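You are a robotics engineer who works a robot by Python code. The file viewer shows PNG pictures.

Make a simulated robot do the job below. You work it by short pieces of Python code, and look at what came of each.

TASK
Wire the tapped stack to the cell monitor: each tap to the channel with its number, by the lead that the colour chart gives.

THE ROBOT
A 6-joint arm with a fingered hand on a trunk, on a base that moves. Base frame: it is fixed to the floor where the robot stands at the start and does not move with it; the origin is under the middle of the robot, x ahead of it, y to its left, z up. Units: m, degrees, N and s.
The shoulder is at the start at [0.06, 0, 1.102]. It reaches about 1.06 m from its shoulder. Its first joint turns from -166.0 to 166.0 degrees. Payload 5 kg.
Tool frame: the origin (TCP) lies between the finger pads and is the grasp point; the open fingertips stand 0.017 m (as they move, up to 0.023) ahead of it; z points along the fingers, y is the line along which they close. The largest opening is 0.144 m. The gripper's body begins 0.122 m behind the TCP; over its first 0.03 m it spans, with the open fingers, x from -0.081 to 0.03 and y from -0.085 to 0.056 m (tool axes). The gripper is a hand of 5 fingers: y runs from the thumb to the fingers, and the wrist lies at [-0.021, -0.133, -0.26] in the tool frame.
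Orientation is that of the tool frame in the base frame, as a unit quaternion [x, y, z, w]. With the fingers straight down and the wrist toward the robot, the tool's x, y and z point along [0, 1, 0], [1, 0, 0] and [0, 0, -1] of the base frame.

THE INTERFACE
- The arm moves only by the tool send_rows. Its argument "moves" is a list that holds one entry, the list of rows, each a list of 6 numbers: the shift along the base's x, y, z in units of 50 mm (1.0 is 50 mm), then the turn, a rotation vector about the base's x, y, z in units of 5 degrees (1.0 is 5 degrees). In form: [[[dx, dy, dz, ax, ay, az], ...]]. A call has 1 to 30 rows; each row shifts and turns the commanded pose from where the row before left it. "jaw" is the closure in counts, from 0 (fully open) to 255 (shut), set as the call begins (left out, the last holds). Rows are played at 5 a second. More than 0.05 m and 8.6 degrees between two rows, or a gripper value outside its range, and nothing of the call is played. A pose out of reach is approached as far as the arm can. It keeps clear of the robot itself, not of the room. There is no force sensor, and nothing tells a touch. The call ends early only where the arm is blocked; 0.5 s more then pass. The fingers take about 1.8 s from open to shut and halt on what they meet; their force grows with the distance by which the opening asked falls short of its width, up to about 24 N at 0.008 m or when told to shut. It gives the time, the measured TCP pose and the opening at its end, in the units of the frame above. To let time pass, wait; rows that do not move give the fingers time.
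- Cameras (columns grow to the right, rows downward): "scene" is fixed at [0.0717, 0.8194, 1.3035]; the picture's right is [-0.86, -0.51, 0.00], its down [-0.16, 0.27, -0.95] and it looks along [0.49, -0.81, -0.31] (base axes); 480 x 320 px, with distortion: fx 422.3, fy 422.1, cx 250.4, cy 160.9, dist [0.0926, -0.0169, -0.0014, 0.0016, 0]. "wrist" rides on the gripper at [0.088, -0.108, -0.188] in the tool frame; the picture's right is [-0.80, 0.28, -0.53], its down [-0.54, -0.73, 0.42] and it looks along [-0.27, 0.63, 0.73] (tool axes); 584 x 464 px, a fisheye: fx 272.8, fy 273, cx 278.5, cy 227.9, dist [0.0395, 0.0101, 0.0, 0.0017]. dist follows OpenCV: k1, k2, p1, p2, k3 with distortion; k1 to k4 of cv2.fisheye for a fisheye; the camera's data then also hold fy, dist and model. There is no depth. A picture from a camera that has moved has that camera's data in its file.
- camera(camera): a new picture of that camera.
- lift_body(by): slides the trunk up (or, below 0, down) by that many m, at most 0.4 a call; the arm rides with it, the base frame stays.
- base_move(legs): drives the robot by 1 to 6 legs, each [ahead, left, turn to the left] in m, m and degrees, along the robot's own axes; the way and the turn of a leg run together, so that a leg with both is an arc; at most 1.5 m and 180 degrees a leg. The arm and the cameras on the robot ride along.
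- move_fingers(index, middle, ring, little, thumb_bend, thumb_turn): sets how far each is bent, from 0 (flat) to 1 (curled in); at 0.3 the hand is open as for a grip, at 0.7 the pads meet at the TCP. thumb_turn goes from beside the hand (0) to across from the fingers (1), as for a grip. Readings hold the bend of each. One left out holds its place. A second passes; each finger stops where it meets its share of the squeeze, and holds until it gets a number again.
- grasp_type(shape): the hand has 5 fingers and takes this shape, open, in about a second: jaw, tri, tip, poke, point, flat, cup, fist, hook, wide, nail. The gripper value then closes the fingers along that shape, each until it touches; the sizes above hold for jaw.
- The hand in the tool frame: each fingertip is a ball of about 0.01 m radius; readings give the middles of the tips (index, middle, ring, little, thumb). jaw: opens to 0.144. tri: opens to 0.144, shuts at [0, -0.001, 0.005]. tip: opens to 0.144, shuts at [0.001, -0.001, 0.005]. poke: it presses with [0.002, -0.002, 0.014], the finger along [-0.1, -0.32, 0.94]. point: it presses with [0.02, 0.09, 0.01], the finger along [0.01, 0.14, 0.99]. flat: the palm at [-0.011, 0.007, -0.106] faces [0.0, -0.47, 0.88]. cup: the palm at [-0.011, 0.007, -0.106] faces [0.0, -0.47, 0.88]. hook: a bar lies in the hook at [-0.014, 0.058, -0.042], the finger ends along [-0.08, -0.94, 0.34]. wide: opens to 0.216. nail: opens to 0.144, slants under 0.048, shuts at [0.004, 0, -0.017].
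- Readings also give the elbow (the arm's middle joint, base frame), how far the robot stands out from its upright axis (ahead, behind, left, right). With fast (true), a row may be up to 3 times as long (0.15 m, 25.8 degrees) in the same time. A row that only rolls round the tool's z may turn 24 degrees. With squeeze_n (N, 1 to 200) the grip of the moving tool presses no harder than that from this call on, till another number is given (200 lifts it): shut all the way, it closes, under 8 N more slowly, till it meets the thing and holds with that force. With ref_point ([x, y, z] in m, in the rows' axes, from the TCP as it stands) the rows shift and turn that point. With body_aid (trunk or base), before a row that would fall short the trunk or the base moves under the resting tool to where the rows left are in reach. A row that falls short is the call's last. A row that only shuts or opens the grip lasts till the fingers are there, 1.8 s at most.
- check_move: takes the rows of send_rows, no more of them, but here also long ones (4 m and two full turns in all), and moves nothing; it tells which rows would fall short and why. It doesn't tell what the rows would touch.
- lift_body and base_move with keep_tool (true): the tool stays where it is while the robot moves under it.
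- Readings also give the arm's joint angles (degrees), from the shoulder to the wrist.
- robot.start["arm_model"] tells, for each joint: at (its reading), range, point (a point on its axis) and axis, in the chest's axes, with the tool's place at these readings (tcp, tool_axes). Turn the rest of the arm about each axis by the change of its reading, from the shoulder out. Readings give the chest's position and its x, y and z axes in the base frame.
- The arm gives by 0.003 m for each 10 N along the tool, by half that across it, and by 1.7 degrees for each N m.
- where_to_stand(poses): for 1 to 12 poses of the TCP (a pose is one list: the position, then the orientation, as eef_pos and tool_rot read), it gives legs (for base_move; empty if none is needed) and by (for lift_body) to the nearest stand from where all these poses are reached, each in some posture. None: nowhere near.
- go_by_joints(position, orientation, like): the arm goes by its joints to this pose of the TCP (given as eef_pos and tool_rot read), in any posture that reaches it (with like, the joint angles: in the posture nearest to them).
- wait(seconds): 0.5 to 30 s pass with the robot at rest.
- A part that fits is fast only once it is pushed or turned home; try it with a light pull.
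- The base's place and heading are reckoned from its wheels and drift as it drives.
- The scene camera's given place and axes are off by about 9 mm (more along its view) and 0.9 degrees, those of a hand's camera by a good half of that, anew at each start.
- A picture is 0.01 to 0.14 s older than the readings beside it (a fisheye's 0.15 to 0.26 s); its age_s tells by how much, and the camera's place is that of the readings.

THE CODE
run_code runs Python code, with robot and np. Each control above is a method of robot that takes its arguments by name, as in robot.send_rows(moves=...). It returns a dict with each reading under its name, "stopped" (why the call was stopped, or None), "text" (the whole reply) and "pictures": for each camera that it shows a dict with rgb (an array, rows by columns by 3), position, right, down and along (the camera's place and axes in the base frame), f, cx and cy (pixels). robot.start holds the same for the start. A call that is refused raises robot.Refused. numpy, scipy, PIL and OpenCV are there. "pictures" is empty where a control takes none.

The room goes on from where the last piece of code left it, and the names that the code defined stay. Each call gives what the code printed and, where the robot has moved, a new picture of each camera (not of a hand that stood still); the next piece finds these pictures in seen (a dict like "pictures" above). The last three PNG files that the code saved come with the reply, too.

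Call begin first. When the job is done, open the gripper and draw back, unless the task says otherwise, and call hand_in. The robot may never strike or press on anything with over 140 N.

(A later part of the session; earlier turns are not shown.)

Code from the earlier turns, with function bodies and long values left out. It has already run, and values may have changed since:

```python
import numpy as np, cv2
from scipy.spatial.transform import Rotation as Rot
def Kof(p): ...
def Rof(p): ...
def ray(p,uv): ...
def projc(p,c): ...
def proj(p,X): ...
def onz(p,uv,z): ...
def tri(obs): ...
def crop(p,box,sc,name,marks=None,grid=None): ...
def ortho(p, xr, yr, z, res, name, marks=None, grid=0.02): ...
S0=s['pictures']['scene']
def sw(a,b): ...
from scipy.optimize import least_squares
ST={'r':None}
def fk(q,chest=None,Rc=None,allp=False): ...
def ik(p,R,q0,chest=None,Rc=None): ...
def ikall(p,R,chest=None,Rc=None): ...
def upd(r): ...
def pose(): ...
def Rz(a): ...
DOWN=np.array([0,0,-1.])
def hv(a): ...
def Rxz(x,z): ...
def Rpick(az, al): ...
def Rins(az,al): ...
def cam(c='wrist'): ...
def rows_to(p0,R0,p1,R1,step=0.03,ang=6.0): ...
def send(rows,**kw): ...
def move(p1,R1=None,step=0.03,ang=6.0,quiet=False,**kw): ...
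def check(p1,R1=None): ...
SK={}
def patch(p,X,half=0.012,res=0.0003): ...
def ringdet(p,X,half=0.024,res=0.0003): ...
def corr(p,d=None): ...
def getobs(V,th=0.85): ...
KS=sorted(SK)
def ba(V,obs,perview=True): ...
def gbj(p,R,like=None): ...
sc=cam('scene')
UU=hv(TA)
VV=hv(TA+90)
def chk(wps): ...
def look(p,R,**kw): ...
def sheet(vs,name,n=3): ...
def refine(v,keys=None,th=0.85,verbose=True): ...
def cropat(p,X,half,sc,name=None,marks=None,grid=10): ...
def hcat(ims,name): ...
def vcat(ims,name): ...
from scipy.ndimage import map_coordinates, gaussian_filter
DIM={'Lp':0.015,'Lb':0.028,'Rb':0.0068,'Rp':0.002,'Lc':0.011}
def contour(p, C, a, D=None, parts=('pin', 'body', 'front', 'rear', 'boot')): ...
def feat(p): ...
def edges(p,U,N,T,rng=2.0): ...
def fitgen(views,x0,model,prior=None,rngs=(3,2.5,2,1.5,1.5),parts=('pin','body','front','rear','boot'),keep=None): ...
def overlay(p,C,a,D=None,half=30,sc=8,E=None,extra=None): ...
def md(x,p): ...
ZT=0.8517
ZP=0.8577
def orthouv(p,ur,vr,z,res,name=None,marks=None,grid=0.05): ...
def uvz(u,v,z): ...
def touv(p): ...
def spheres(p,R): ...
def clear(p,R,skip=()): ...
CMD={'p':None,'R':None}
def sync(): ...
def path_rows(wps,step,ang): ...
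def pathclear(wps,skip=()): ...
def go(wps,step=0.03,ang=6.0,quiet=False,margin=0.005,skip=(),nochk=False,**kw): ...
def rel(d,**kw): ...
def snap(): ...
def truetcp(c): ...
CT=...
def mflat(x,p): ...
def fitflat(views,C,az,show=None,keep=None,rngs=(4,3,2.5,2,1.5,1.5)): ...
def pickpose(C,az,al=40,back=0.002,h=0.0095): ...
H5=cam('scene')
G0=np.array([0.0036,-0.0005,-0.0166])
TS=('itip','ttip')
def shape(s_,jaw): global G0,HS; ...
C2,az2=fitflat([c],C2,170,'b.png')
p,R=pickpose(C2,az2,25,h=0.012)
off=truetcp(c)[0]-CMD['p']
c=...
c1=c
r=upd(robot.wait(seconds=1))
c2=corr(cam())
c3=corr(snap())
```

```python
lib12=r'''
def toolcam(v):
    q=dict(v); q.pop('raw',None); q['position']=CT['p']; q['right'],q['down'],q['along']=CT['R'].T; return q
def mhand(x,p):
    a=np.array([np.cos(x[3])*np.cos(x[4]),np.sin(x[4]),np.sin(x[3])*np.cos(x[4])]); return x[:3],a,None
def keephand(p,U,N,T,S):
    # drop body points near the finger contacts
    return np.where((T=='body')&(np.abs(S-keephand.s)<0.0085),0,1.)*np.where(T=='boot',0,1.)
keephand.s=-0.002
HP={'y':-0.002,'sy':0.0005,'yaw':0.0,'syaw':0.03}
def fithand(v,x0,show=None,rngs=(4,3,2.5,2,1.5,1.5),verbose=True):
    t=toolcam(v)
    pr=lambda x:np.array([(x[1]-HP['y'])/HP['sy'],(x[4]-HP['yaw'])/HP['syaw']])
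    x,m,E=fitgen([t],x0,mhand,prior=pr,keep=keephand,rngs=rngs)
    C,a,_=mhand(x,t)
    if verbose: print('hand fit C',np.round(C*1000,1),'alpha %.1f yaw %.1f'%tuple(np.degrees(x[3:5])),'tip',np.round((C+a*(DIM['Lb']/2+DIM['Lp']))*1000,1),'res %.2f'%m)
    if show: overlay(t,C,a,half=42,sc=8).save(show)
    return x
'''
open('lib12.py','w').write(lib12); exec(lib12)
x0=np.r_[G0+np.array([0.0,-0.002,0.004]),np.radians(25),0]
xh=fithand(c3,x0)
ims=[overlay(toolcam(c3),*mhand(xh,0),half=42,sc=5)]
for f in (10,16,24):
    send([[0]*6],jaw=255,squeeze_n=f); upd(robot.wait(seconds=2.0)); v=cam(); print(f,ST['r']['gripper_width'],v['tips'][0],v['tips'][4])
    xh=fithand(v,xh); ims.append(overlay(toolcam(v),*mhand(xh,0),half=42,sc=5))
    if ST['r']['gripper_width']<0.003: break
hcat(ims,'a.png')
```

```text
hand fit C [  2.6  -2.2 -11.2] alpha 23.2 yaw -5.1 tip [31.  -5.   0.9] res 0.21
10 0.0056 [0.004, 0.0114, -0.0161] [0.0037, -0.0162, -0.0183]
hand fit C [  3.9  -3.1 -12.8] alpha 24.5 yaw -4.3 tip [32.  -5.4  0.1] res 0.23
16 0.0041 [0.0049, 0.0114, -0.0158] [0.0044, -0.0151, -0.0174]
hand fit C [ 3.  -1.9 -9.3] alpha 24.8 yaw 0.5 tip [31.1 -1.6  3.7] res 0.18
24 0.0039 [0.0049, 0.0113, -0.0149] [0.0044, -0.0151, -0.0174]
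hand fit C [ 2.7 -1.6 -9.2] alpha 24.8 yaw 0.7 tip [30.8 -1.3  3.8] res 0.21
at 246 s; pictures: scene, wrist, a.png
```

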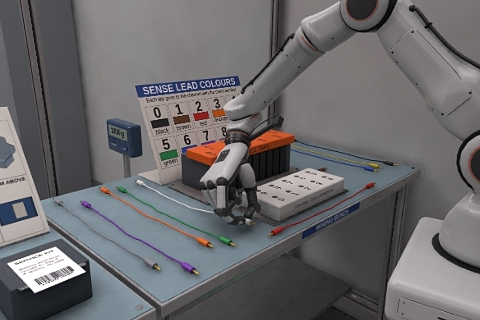

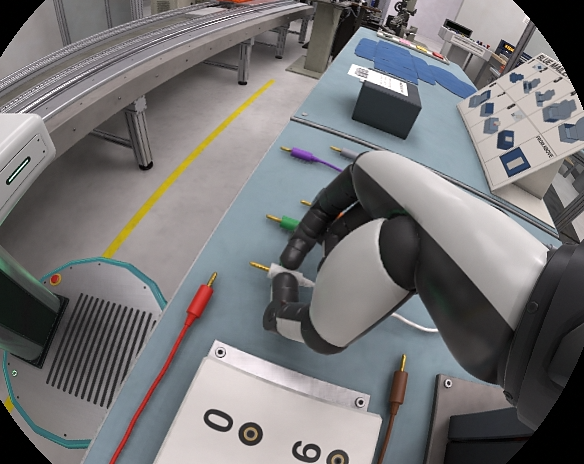

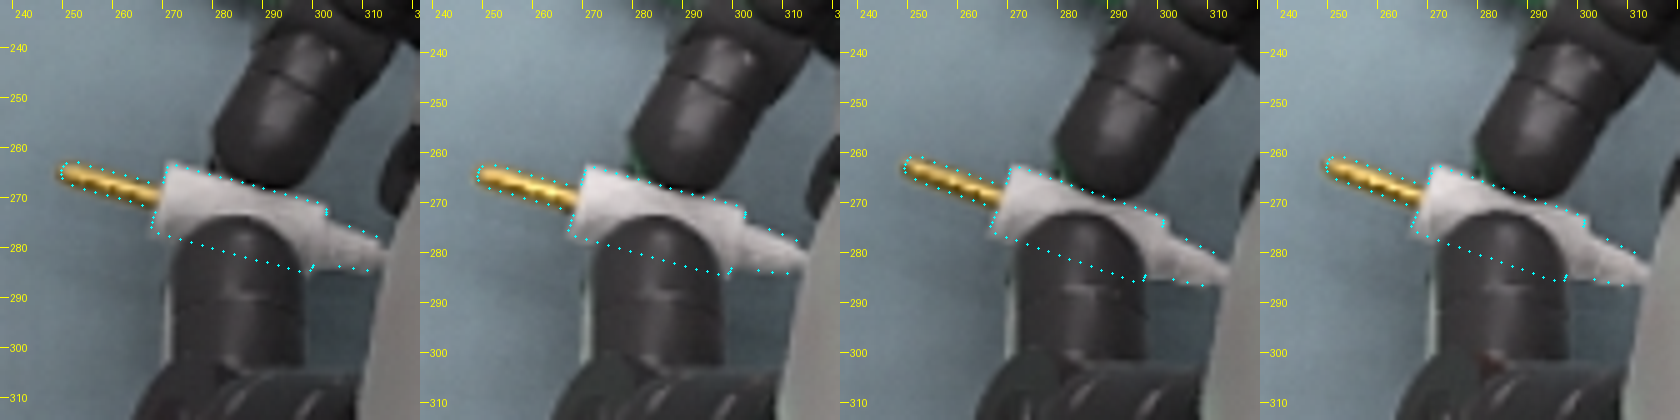

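```python
def gpose(g,R): return (np.array(g)-R@G0,R)
go([gpose(uvz(0.49,0.18,0.95),R)],step=0.015,skip=TS)
go([gpose(uvz(0.49,0.18,1.02),Rins(-10,90)),gpose(uvz(0.49,0.17,1.04),Rins(0,25))],step=0.015,ang=5)
v=snap(); xh=fithand(v,xh,'a.png'); print(ST['r']['gripper_width'])
sc=cam('scene'); crop(sc,(100,90,340,270),6,'s.png')
```

```text
t 247.3 uvz [0.4879 0.1799 0.9347] err [ 1.5 -0.8  1.3] deg 0.5 q [   9.1   30.9   97.  -113.6  -94.2  111.3] w 0.0039 clr (0.0331, 'monitor', 'tip_j')
Traceback (most recent call last):
  File "code33", line 4, in <module>
    go([gpose(uvz(0.49,0.18,1.02),Rins(-10,90)),gpose(uvz(0.49,0.17,1.04),Rins(0,25))],step=0.015,ang=5)
    ~~^^^^^^^^^^^^^^^^^^^^^^^^^^^^^^^^^^^^^^^^^^^^^^^^^^^^^^^^^^^^^^^^^^^^^^^^^^^^^^^^^^^^^^^^^^^^^^^^^^
RuntimeError: would fall short: row 3 (row 3: joint 3 at its end (1 is at the shoulder); short by 0.005 m and 11.0 degrees; the last pose is in reach with the trunk moved by -0.1 m; with body_aid the robot looks for a place from which the rows are in reach)
at 247 s; pictures: scene, wrist
```

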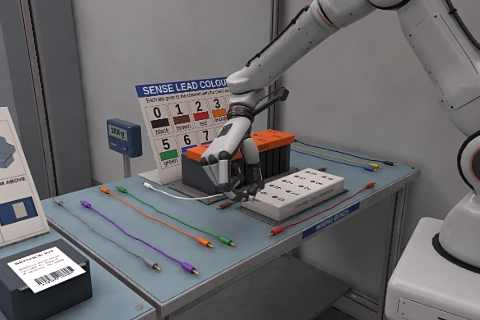

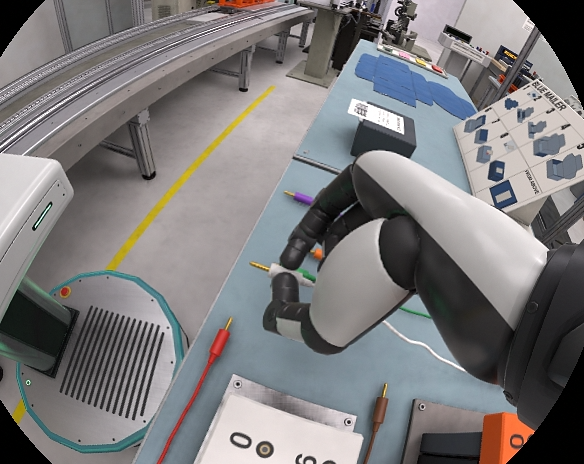

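```python
go([gpose(uvz(0.50,0.18,1.03),Rins(-10,90)),gpose(uvz(0.57,0.16,1.07),Rins(7,25))],step=0.015,ang=5)
v=snap(); xh=fithand(v,xh,'a.png'); print(ST['r']['gripper_width'])
sc=cam('scene'); crop(sc,(100,60,340,260),5,'s.png')
```

```text
t 251.9 uvz [0.5865 0.1673 1.0692] err [1.3 0.9 3. ] deg 0.6 q [ 21.4   0.4 133.9 -69.3 -71.8  -4.9] w 0.003 clr (0.0806, 'monitor', 'tip_j')
hand fit C [ 2.5 -1.8 -8.9] alpha 24.8 yaw -0.2 tip [30.6 -1.9  4.1] res 0.19
0.003
at 252 s; pictures: scene, wrist, a.png, s.png
```

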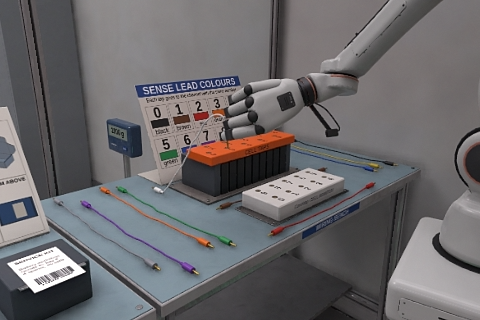

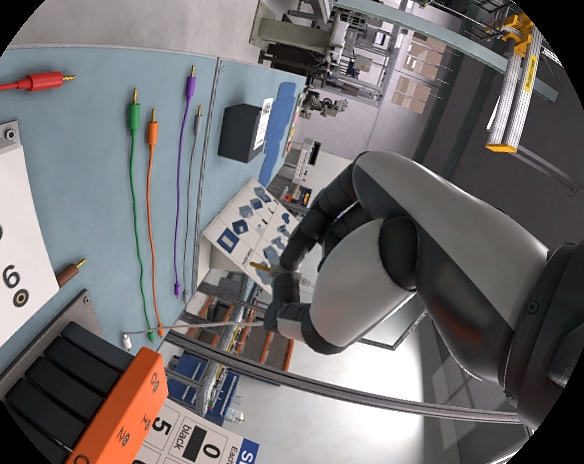

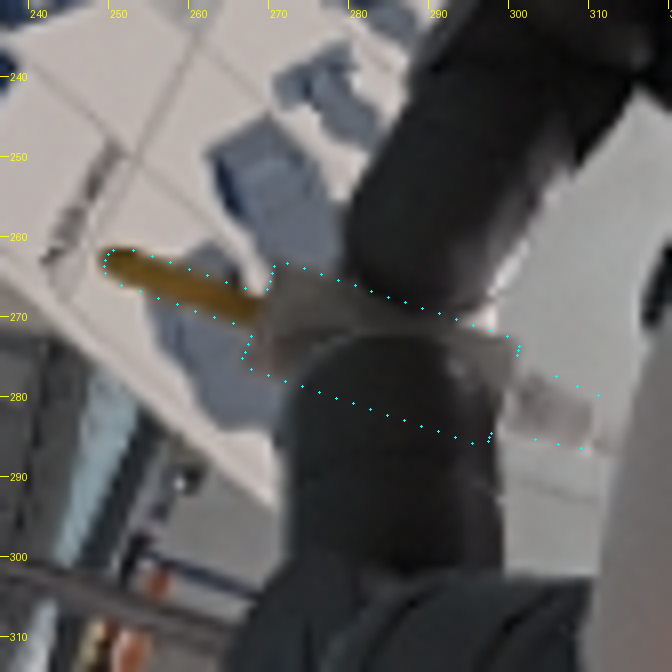

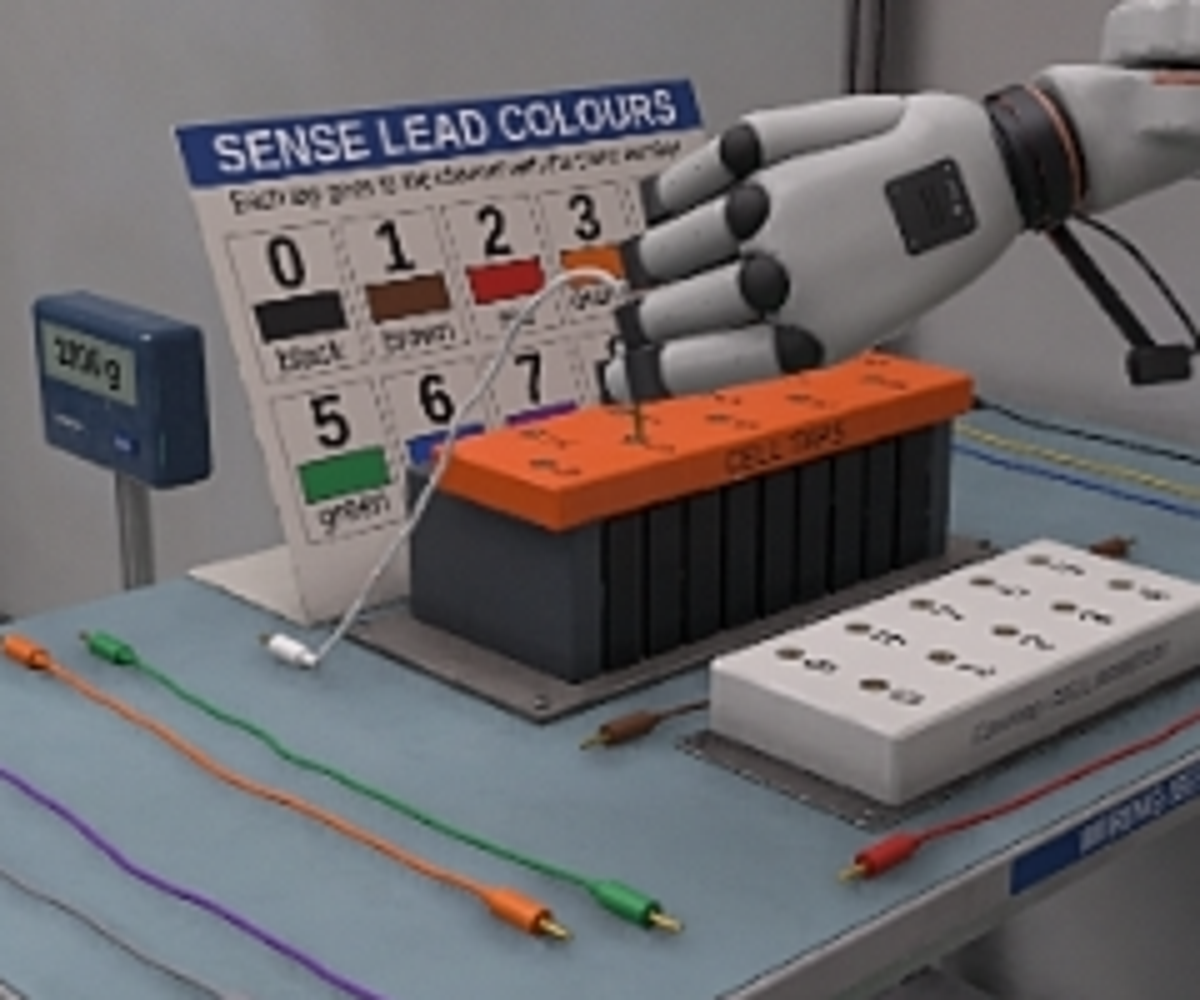

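```python
lib13=r'''
def blob(p,uv,ch=0,w=3):
    a=p['rgb'][:,:,ch].astype(float); x0,y0=int(round(uv[0])),int(round(uv[1]))
    yy,xx=np.mgrid[y0-2:y0+3,x0-w:x0+w+1]; z=a[yy,xx]
    f=lambda t:(t[2]-t[3]*np.exp(-0.5*(((xx-t[0])/t[4])**2+((yy-t[1])/t[5])**2))-z).ravel()
    o=least_squares(f,[uv[0],uv[1],z.max(),z.max()-z.min(),1.8,0.8],loss='soft_l1',f_scale=8); return o.x[:2]
SC={'d':np.zeros(6)}
def scn(p=None): return corr(p if p is not None else cam('scene'),SC['d'])
'''
open('lib13.py','w').write(lib13); exec(lib13)
man={'M0':(823,591),'M9':(773,573),'M4':(972,530),'M5':(923,516),'T0':(625,459),'T8':(822,409)}
P=np.array([SK[k] for k in man]+[[0.46558,0.0145,ZP],[0.36744,-0.39709,ZP]]); U=np.array(list(man.values())+[(832,692),(1110,557)])/3-1/3
# fingertip end from the close view H4 ties down the position
def f(d): return np.r_[((proj(corr(S0,d),P)-U)/0.5).ravel(),d[:3]/0.008,d[3:]/0.015]
SC['d']=least_squares(f,np.zeros(6),x_scale=1e-3).x; print(SC['d'],f(SC['d'])[:-6]*0.5)
s0=scn(S0); ks=[k for k in KS if k[0]=='M']+['T0','T1','T2','T3','T4','T6']
P=np.array([SK[k] for k in ks]); U=np.array([blob(s0,u) for u in proj(s0,P)])
def f(d): return np.r_[((proj(corr(S0,d),P)-U)/0.15).ravel(),d[:3]/0.008,d[3:]/0.015]
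SC['d']=least_squares(f,SC['d'],x_scale=1e-3,loss='soft_l1').x; print(SC['d'],np.round(f(SC['d'])[:-6]*0.15,2))
s0=scn(S0)
hcat([crop(s0,(185,125,350,225),6,None,marks=proj(s0,P)),crop(scn(H5),(160,90,310,190),6,None,marks=proj(scn(H5),H5['tp']+np.array(H5['tips'])@H5['tR'].T))],'a.png')
```

```text
[ 0.0056 -0.0027  0.0098  0.0129  0.0089 -0.0088] [ 0.4129 -0.0854  0.374  -0.0878 -0.1499  0.2625 -0.1401  0.2494  0.1053  0.1192 -0.0191 -0.1214 -0.3804 -0.0194 -0.1514 -0.3409]
[ 0.0092 -0.0086  0.0089  0.0069  0.0054 -0.0141] [-0.3  -0.03  0.07  0.01 -0.07  0.06  0.08  0.05 -0.12 -0.03  0.03  0.03 -0.06 -0.03  0.09  0.    0.11  0.02  0.16 -0.03 -0.04 -0.12  0.52  0.12
 -0.38 -0.07 -0.08  0.16  0.3  -0.01 -0.16 -0.09]
at 252 s; pictures: a.png
```

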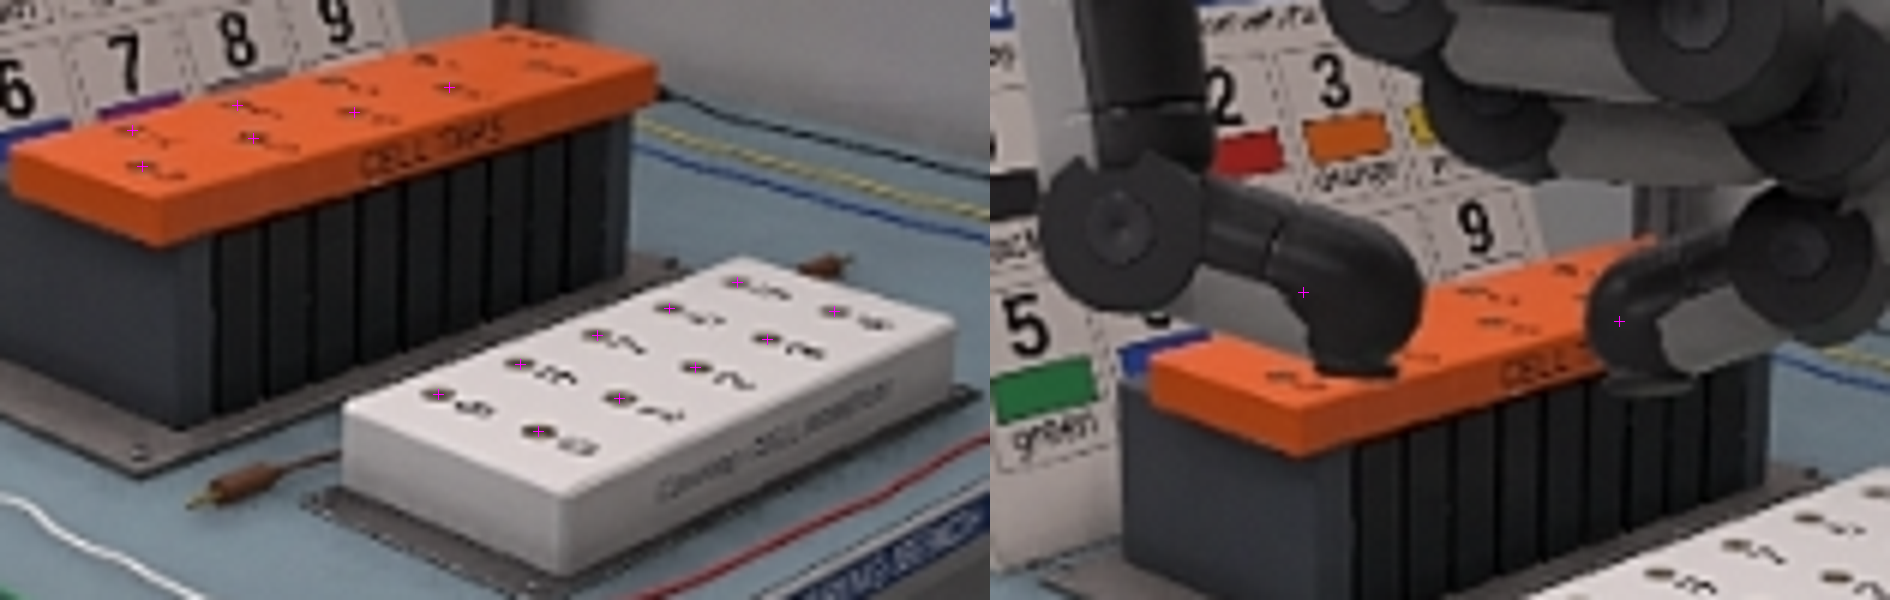

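```python
lib14=r'''
LT=lambda: DIM['Lb']/2+DIM['Lp']
def tipof(xh):
    C,a,_=mhand(xh,0); return C+a*LT(),a
def Rvert(a,az):
    b=np.array([0,0,1.])-a*a[2]; b/=np.linalg.norm(b)
    return np.array([DOWN,hv(az),np.cross(DOWN,hv(az))]).T@np.array([a,b,np.cross(a,b)])
def inspose(key,xh,az,dz,tilt=0):
    t,a=tipof(xh); R=Rvert(a,az)
    if tilt: R=Rot.from_rotvec(hv(az+90)*tilt,degrees=True).as_matrix()@R
    return SK[key]+np.array([0,0,dz])-R@t,R
def plugworld(c,xh):
    tp,tR=truetcp(c); t,a=tipof(xh); return tp+tR@t,tR@a
def both(key,xh,name='a.png',sc_half=16):
    v=snap(); c=refine(v); s_=scn(); T,a=plugworld(c,xh)
    print('tip-socket uvz mm',np.round((touv(T)-touv(SK[key]))*1000,2),'tilt uv deg',np.round(np.degrees([a@UU,a@VV]),1),'w',ST['r']['gripper_width'])
    ring=SK[key]+0.0075*np.array([hv(q) for q in range(0,360,45)])
    A=overlay(c,T-a*LT(),a,half=48,sc=8,extra=proj(c,np.vstack([SK[key],ring])))
    B=cropat(s_,SK[key]+[0,0,0.015],sc_half,384/sc_half,None,marks=proj(s_,np.array([SK[key],T,T-a*0.017])),grid=5)
    hcat([A,B],name); return c,s_
'''
open('lib14.py','w').write(lib14); exec(lib14)
p,R=inspose('M9',xh,7,0.02)
print(clear(p-[0,0,0.037],R)[:3])
go([(p+[0,0,0.06],R),(p,R)],step=0.015)
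c,s_=both('M9',xh)
xh2=fithand(c,xh)
```

```text
[(0.0054, 'monitor', 'itip'), (0.0355, 'table', 'cam'), (0.0976, 'stack', 'tip_j')]
t 255.6 uvz [0.5946 0.045  0.9473] err [ 1.8 -0.1  2.1] deg 0.4 q [ 38.4  22.3 128.3 -71.1 -84.  -18.8] w 0.0032 clr (0.0424, 'monitor', 'itip')
refine 8 rms 0.06 [-1.4 -0.4 -0.4] [0.02 0.09 0.07]
tip-socket uvz mm [ 0.58 -0.27 23.02] tilt uv deg [-0.   0.3] w 0.0032
hand fit C [ 2.5 -1.6 -8.1] alpha 15.5 yaw -4.5 tip [32.2 -4.1  0.2] res 0.23
at 256 s; pictures: scene, wrist, a.png
```

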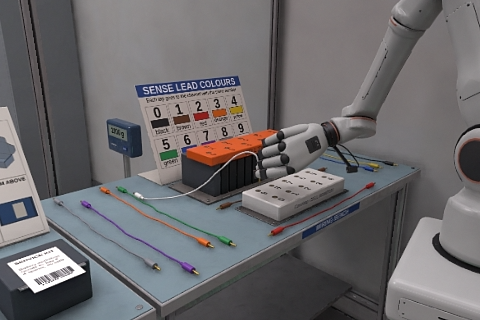

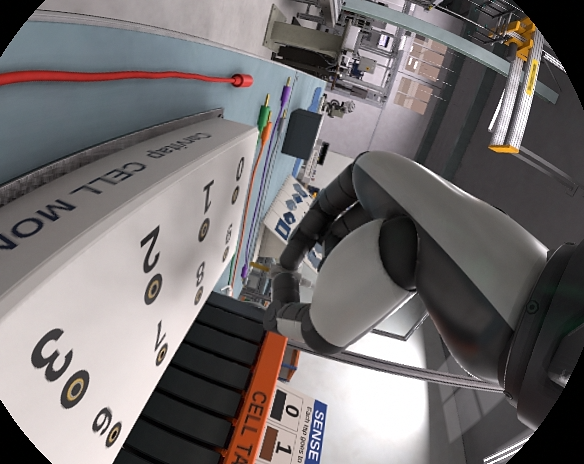

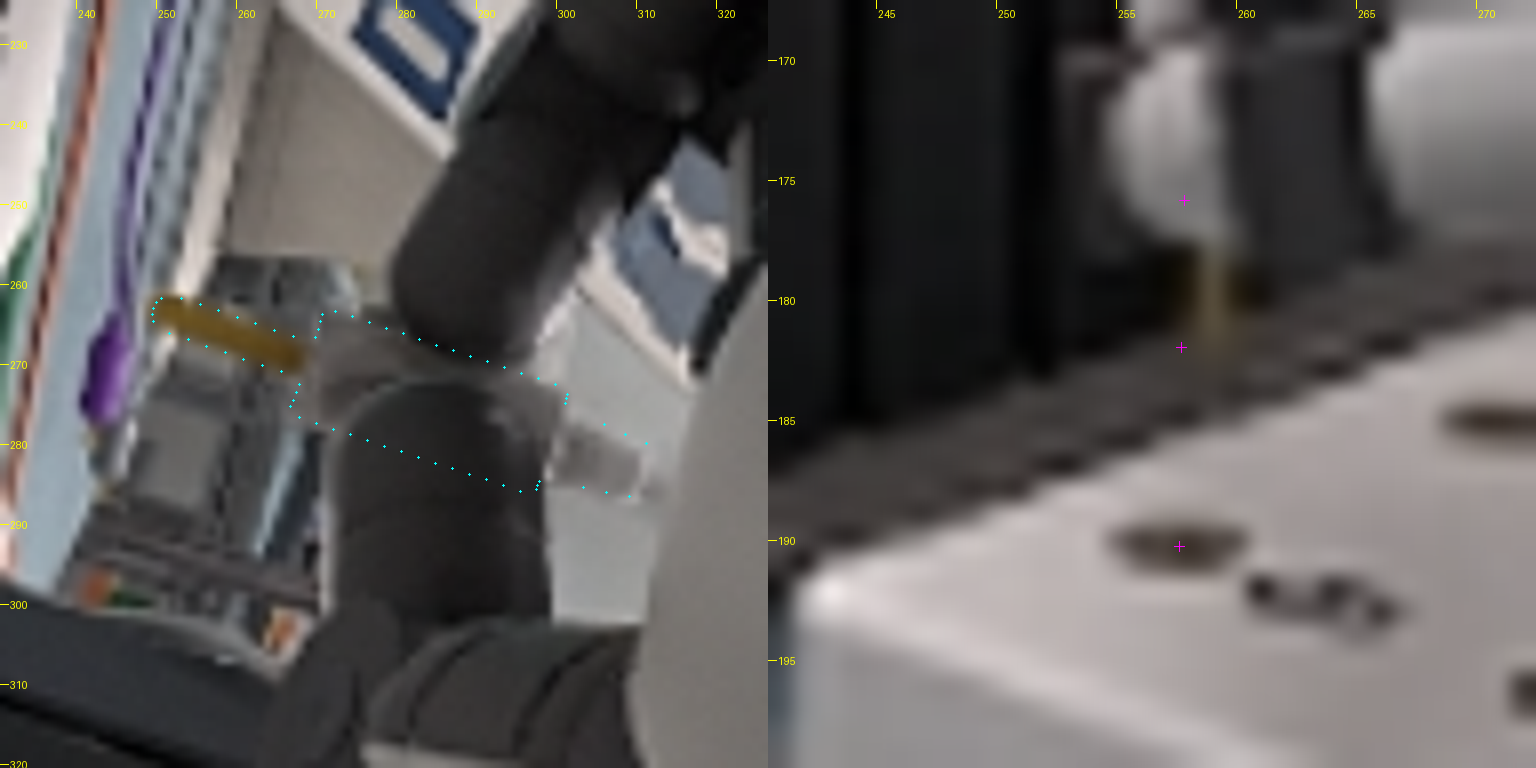

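```python
lib15=r'''
def scenepin(s_,T,a,srange=(0.003,0.011),search=3.0,verbose=True):
    # lateral offset (px) of the pin from its predicted line in the scene picture
    u0=proj(s_,T-a*srange[0]);u1=proj(s_,T-a*srange[1]); e=(u1-u0)/np.linalg.norm(u1-u0); n=np.array([-e[1],e[0]])
    ts=np.arange(-6,6.01,0.1); l=feat(s_); pr=0
    for f in np.linspace(0,1,7):
        Q=(u0+(u1-u0)*f)[None]+ts[:,None]*n
        pr=pr+np.stack([map_coordinates(l[:,:,k],[Q[:,1],Q[:,0]],order=3,mode='nearest') for k in(0,2)],1)/7
    m=np.abs(ts)<=search
    b=gaussian_filter(pr[:,1],3)-gaussian_filter(pr[:,1],25); tb=ts[m][np.argmax(b[m])]
    L=gaussian_filter(pr[:,0],2)-gaussian_filter(pr[:,0],12); m2=np.abs(ts-tb)<=1.0
    k=np.argmax(np.abs(L[m2])); tl=ts[m2][k]
    if verbose: print('scene pin offset px: colour %.2f (%.1f) lum %.2f (%.1f)'%(tb,b[m].max(),tl,L[m2][k]))
    t=tl if abs(L[m2][k])>2.5 and abs(tl-tb)<0.9 else tb
    return (u0+u1)/2+n*t,n,np.mean(srange)
def slide_depth(c,s_,xh,meas,share=0.5):
    # move the plug along the wrist camera's rays until the pin meets the scene measurement
    U,n,sm=meas; tp,tR=truetcp(c); C,a,_=mhand(xh,0); o=CT['p']
    def mk(k):
        T=C+a*LT(); T2=T+(T-o)/np.linalg.norm(T-o)*k; w=(C-o)/np.linalg.norm(C-o); C1=C+w*k*share
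        a2=(T2-C1)/np.linalg.norm(T2-C1); return T2-a2*LT(),a2
    def f(k):
        C2,a2=mk(k[0]); return [(proj(s_,tp+tR@(C2+a2*(LT()-sm)))-U)@n]
    k=least_squares(f,[0.],x_scale=1e-3).x[0]; C2,a2=mk(k)
    x=np.r_[C2,np.arctan2(a2[2],a2[0]),np.arcsin(a2[1])]
    print('depth shift %.1f mm -> C'%(k*1000),np.round(C2*1000,1),'alpha %.1f yaw %.1f'%tuple(np.degrees(x[3:])),'tip',np.round((C2+a2*LT())*1000,1))
    return x
'''
open('lib15.py','w').write(lib15); exec(lib15)
T,a=plugworld(c,xh); xh=slide_depth(c,s_,xh,scenepin(s_,T,a))
def servo(key,xh,az,dz,c,tilt=0,**kw):
    # command the pose that puts the tip dz above the socket, removing the offset seen in picture c
    tp,tR=truetcp(c); p,R=inspose(key,xh,az,dz,tilt)
    Rn=R@tR.T@CMD['R']; 
    return go([(p+(CMD['p']-tp),Rn)],**kw)
servo('M9',xh,7,0.005,c,step=0.008,skip=TS)
c,s_=both('M9',xh)
T,a=plugworld(c,xh); xh_=slide_depth(c,s_,xh,scenepin(s_,T,a))
```

```text
scene pin offset px: colour 1.20 (5.3) lum 1.20 (12.0)
depth shift -3.6 mm -> C [  2.8  -2.7 -10.4] alpha 21.9 yaw -1.8 tip [31.5 -3.6  1.1]
t 257.4 uvz [0.5943 0.0458 0.9304] err [ 0.6 -0.8  3. ] deg 0.3 q [ 39.   26.9 128.3 -66.9 -87.  -23.6] w 0.0032 clr (0.0249, 'monitor', 'tip_j')
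refine 2 rms 0.02 [-0.1  0.2 -1.7] [-0.04  0.12  0.08]
tip-socket uvz mm [ 0.26 -0.35  4.53] tilt uv deg [-0.1  0.1] w 0.0032
scene pin offset px: colour -0.00 (3.3) lum -0.00 (-7.1)
depth shift -0.0 mm -> C [  2.8  -2.7 -10.4] alpha 21.9 yaw -1.8 tip [31.5 -3.6  1.1]
at 258 s; pictures: scene, wrist, a.png
```

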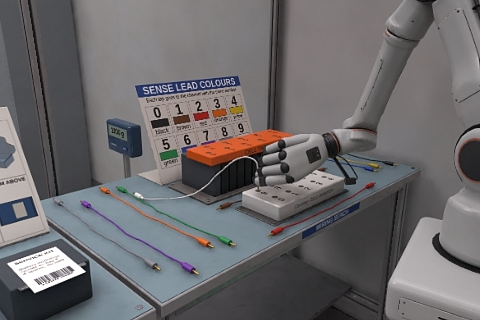

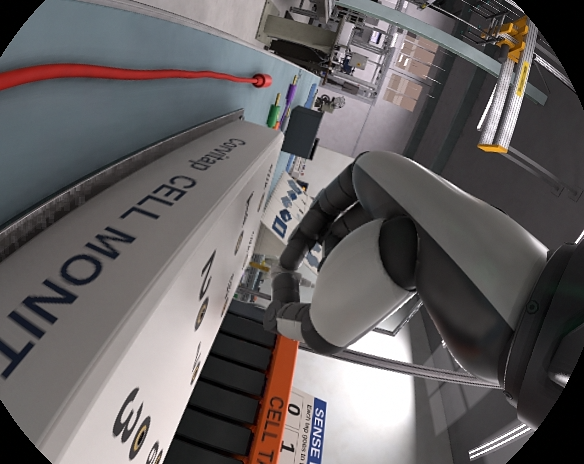

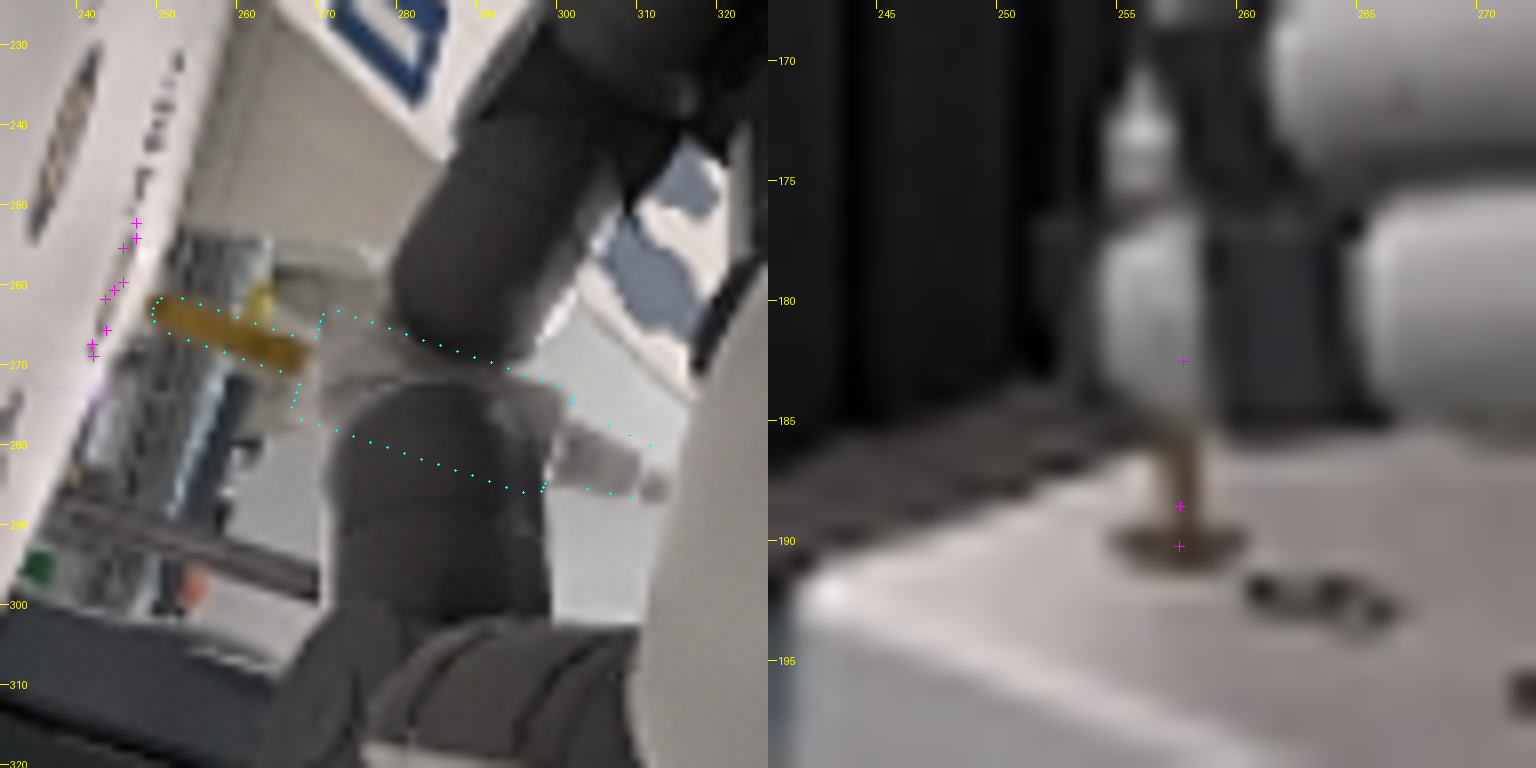

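```python
def lean(xh,k):
    C,a,_=mhand(xh,0); T=C+a*LT(); C1=C+(C-CT['p'])/np.linalg.norm(C-CT['p'])*k
    a2=(T-C1)/np.linalg.norm(T-C1); return np.r_[T-a2*LT(),np.arctan2(a2[2],a2[0]),np.arcsin(a2[1])]
xh=lean(xh,0.0022); print(xh[:3],np.degrees(xh[3:]))
servo('M9',xh,7,0.005,c,step=0.008,skip=TS)
c,s_=both('M9',xh,'b.png')
for i in range(3):
    rel([0,0,-0.004],step=0.002,skip=TS,nochk=True,margin=0)
    c,s_=both('M9',xh,'a.png')
```

```text
[ 0.0022 -0.0016 -0.0086] [18.4172 -3.7981]
t 259.1 uvz [0.5941 0.0454 0.9318] err [ 2.2 -0.3  3.3] deg 0.5 q [ 39.9  29.  129.4 -62.1 -91.4 -26.6] w 0.0035 clr (0.0228, 'monitor', 'tip_j')
no sockets
tip-socket uvz mm [0.65 2.09 5.76] tilt uv deg [0.2 0. ] w 0.0035
t 260.3 uvz [0.5931 0.046  0.927 ] err [1.3 0.6 2.5] deg 0.6 q [ 39.9  29.6 129.4 -61.9 -91.5 -27.2] w 0.0035 clr (0.0188, 'monitor', 'tip_j')
no sockets
tip-socket uvz mm [-0.17  2.4   1.85] tilt uv deg [ 0.2 -0. ] w 0.0035
t 261.5 uvz [0.5932 0.046  0.9233] err [1.4 0.5 2.8] deg 0.5 q [ 39.9  30.3 129.3 -61.8 -91.4 -27.7] w 0.0037 clr (0.0148, 'monitor', 'tip_j')
no sockets
tip-socket uvz mm [ 0.61  0.99 -1.83] tilt uv deg [ 0.2 -0. ] w 0.0037
t 263.1 uvz [0.5929 0.0448 0.9208] err [ 0.9 -0.6  4.3] deg 0.5 q [ 40.   30.7 129.2 -61.8 -91.4 -28.2] w 0.0023 clr (0.0108, 'monitor', 'tip_j')
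no sockets
tip-socket uvz mm [ 0.03  0.88 -5.1 ] tilt uv deg [ 0.2 -0.2] w 0.0026
at 264 s; pictures: scene, wrist, b.png, a.png
```

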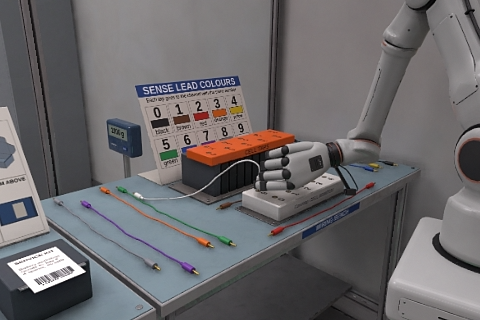

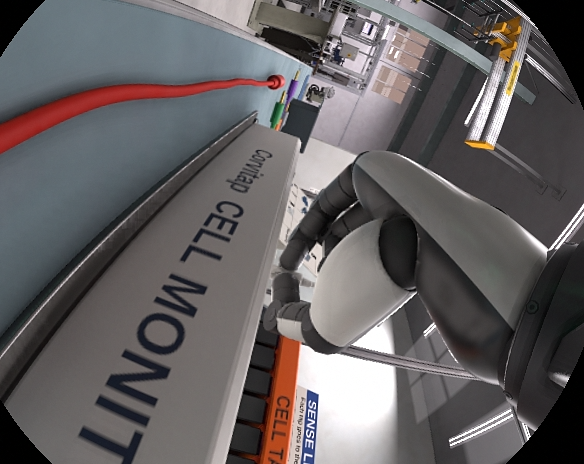

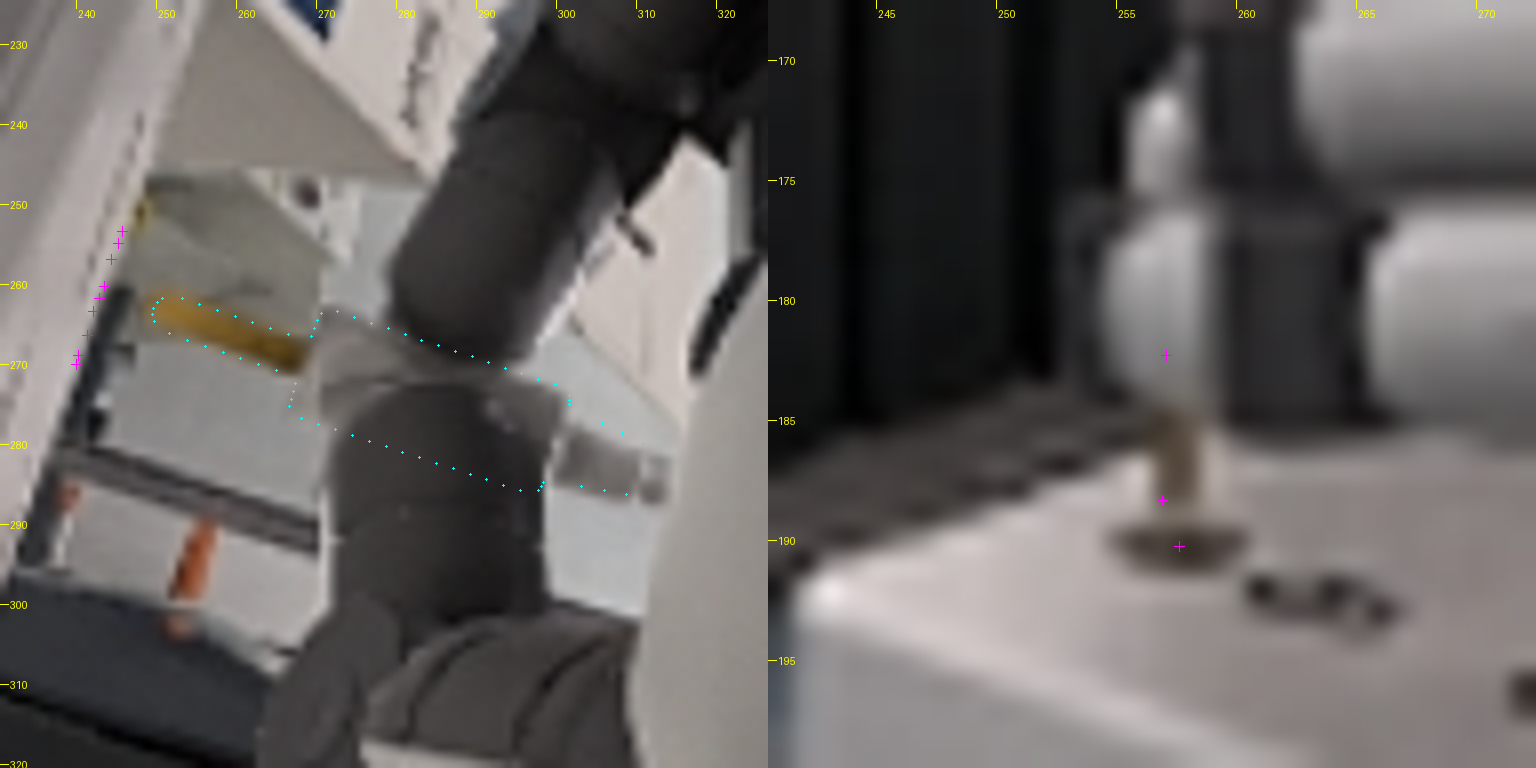

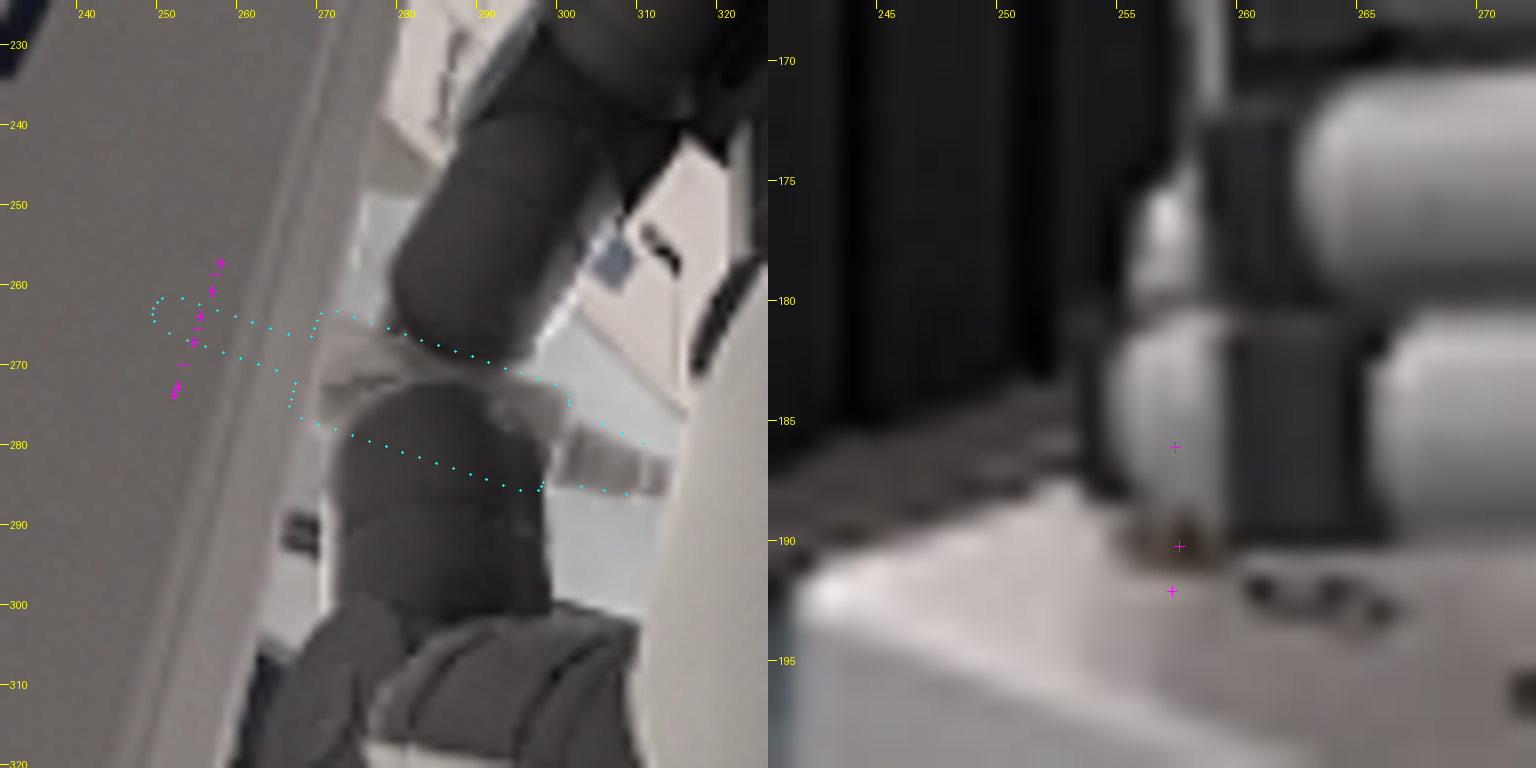

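```python
ims=[]
for i in range(5):
    rel([0,0,-0.003],step=0.0015,skip=TS,nochk=True,margin=-0.01,quiet=True)
    v=snap(); c=corr(v); T,a=plugworld(c,xh)
    tc=CMD['p']+CMD['R']@tipof(xh)[0]; tr=v['tp']+v['tR']@tipof(xh)[0]
    print('cmd',np.round((touv(tc)-touv(SK['M9']))*1000,1),'read',np.round((touv(tr)-touv(SK['M9']))*1000,1),'cam',np.round((touv(T)-touv(SK['M9']))*1000,1),ST['r']['gripper_width'],v['tips'][0],v['tips'][4])
    ims.append(vcat([overlay(toolcam(v),*mhand(xh,0),half=36,sc=5),cropat(scn(),SK['M9']+[0,0,0.02],20,9)],None))
    if tr[2]-tc[2]>0.0085: break
hcat(ims,'a.png')
```

```text
cmd [ -0.8   0.6 -12.5] read [  1.   -0.2 -10.7] cam [ 0.4  1.1 -9.2] 0.0029 [0.0048, 0.0103, -0.015] [0.0028, -0.0147, -0.0172]
cmd [ -0.8   0.6 -15.5] read [  1.6   1.5 -11.4] cam [  1.6   1.7 -11.2] 0.0029 [0.0048, 0.0103, -0.015] [0.0028, -0.0147, -0.0172]
cmd [ -0.8   0.6 -18.5] read [  0.4   1.  -13.2] cam [  1.6   1.4 -14.7] 0.0031 [0.0052, 0.0101, -0.0158] [0.0024, -0.0143, -0.0177]
cmd [ -0.8   0.6 -21.5] read [  1.3   1.3 -16.7] cam [  0.3   1.3 -15.9] 0.0031 [0.0052, 0.0101, -0.0158] [0.0024, -0.0143, -0.0177]
cmd [ -0.8   0.6 -24.5] read [  1.3   1.6 -19.4] cam [  0.8   0.4 -18.7] 0.0025 [0.0052, 0.0101, -0.0158] [0.0024, -0.0143, -0.0177]
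at 270 s; pictures: scene, wrist, a.png
```

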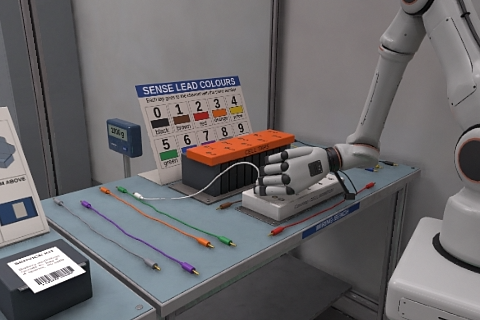

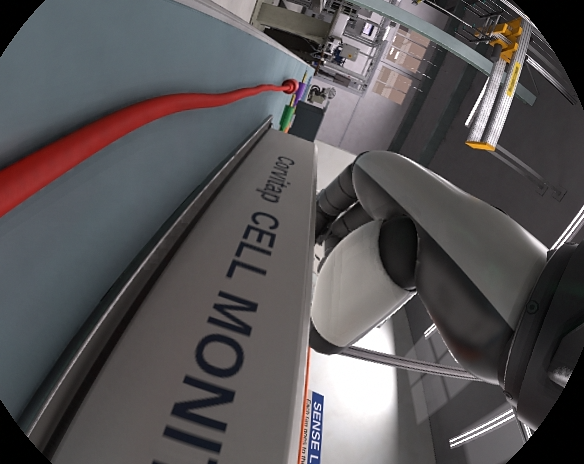

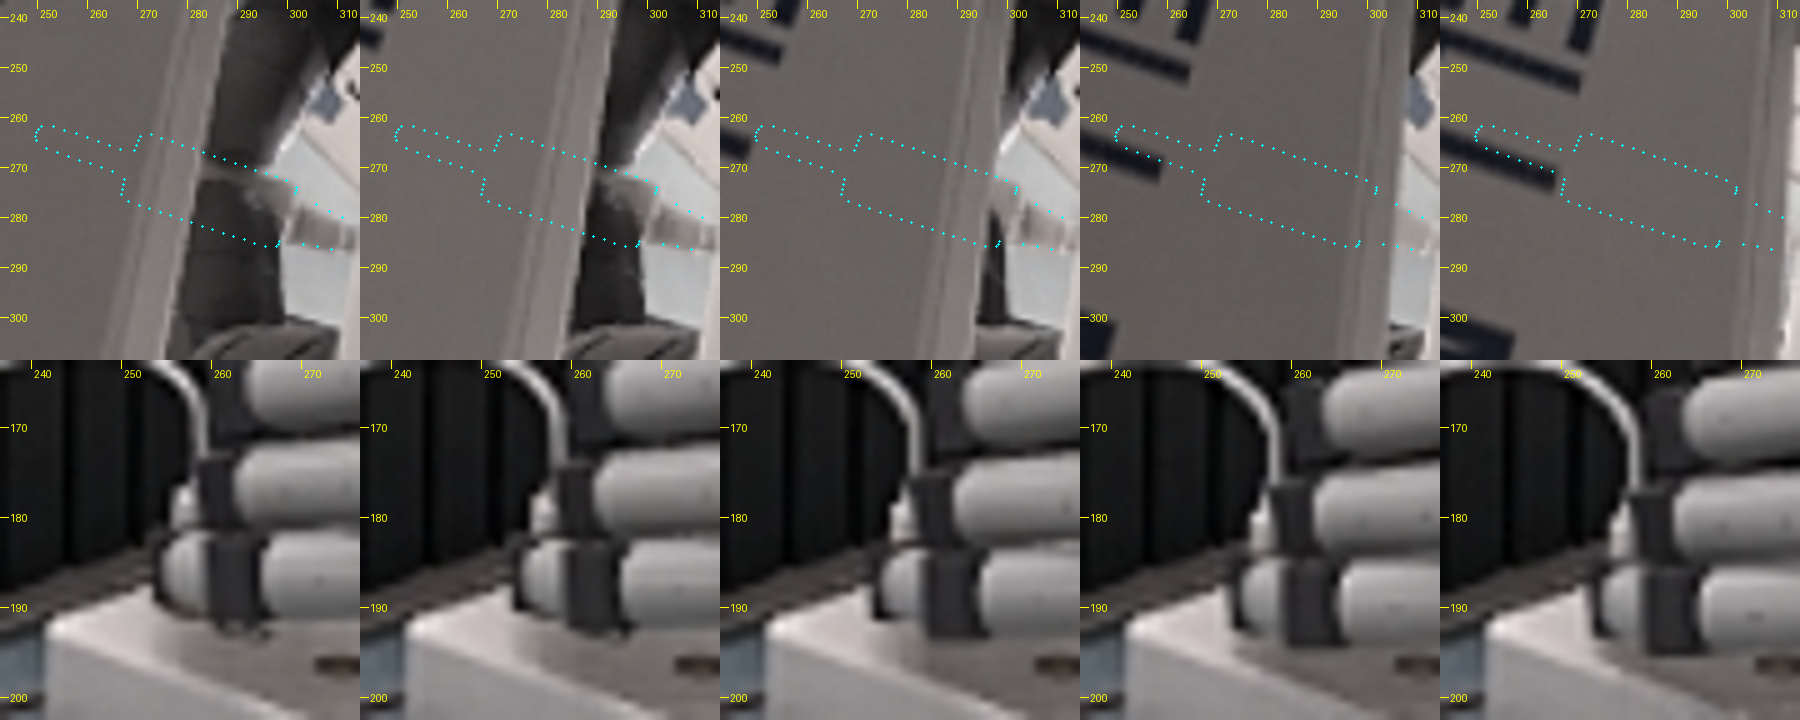

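```python
def depth(key,xh):
    v=snap(); c=corr(v); T,a=plugworld(c,xh)
    tc=CMD['p']+CMD['R']@tipof(xh)[0]; tr=v['tp']+v['tR']@tipof(xh)[0]; o=touv(SK[key])
    print('cmd',np.round((touv(tc)-o)*1000,1),'read',np.round((touv(tr)-o)*1000,1),'cam',np.round((touv(T)-o)*1000,1),ST['r']['gripper_width'])
    return c,(tr[2]+T[2])/2-SK[key][2],tc[2]-SK[key][2]
rel([0,0,-0.002],step=0.001,skip=TS,nochk=True,margin=-0.01,quiet=True); depth('M9',xh)
rel([0,0,0.004],skip=TS,nochk=True,margin=-0.01,quiet=True); depth('M9',xh)
send([[0]*6]*2,jaw=212); depth('M9',xh)
rel(-hv(7)*0.03+[0,0,0.01],step=0.01,skip=TS,margin=-0.01)
g=CMD['p']+CMD['R']@G0
go([gpose(g-hv(7)*0.01+[0,0,0.03],Rins(7,32))])
c=refine(snap())
def seat(c,key,name=None,d0=0.0):
    md=lambda x,p:(SK[key]+np.array([x[1],x[2],x[0]+DIM['Lb']/2]),DOWN+np.array([1e-4,0,0]),None)
    x,m,E=fitgen([c],[d0,0,0],md,prior=lambda x:x[1:]/0.0003,parts=('body','front','rear'))
    print(key,'gap mm %.1f res %.2f'%(x[0]*1000,m))
    im=overlay(c,SK[key]+[0,0,DIM['Lb']/2],DOWN+np.array([1e-4,0,0]),half=36,sc=9)
    if name: im.save(name)
    return im
seat(c,'M9','a.png'); crop(scn(),(100,110,340,260),6,'s.png')
```

```text
cmd [ -0.8   0.6 -26.5] read [  1.5   1.4 -19.7] cam [  1.1   0.3 -19. ] 0.0027
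cmd [ -0.8   0.6 -22.5] read [  1.4   1.4 -19.1] cam [  1.    0.2 -18.5] 0.0022
cmd [ -0.8   0.6 -22.5] read [  1.6   1.7 -20.2] cam [ -0.8   1.3 -19.1] 0.0256
t 275.6 uvz [0.5663 0.0352 0.9175] err [ 2.6 -0.2  4. ] deg 0.5 q [ 43.4  29.9 132.5 -63.8 -92.9 -30. ] w 0.0256 clr (0.0028, 'monitor', 'tip_j')
t 276.6 uvz [0.5557 0.0328 0.9433] err [2.6 0.9 3.7] deg 0.4 q [ 40.6  16.9 131.6 -79.7 -80.9 -12.1] w 0.0256 clr (0.0196, 'monitor', 'tip_j')
refine 7 rms 0.03 [ 0.6 -0.1  0.2] [0.05 0.17 0.04]
M9 gap mm -0.2 res 0.26
at 277 s; pictures: scene, wrist, a.png, s.png
```

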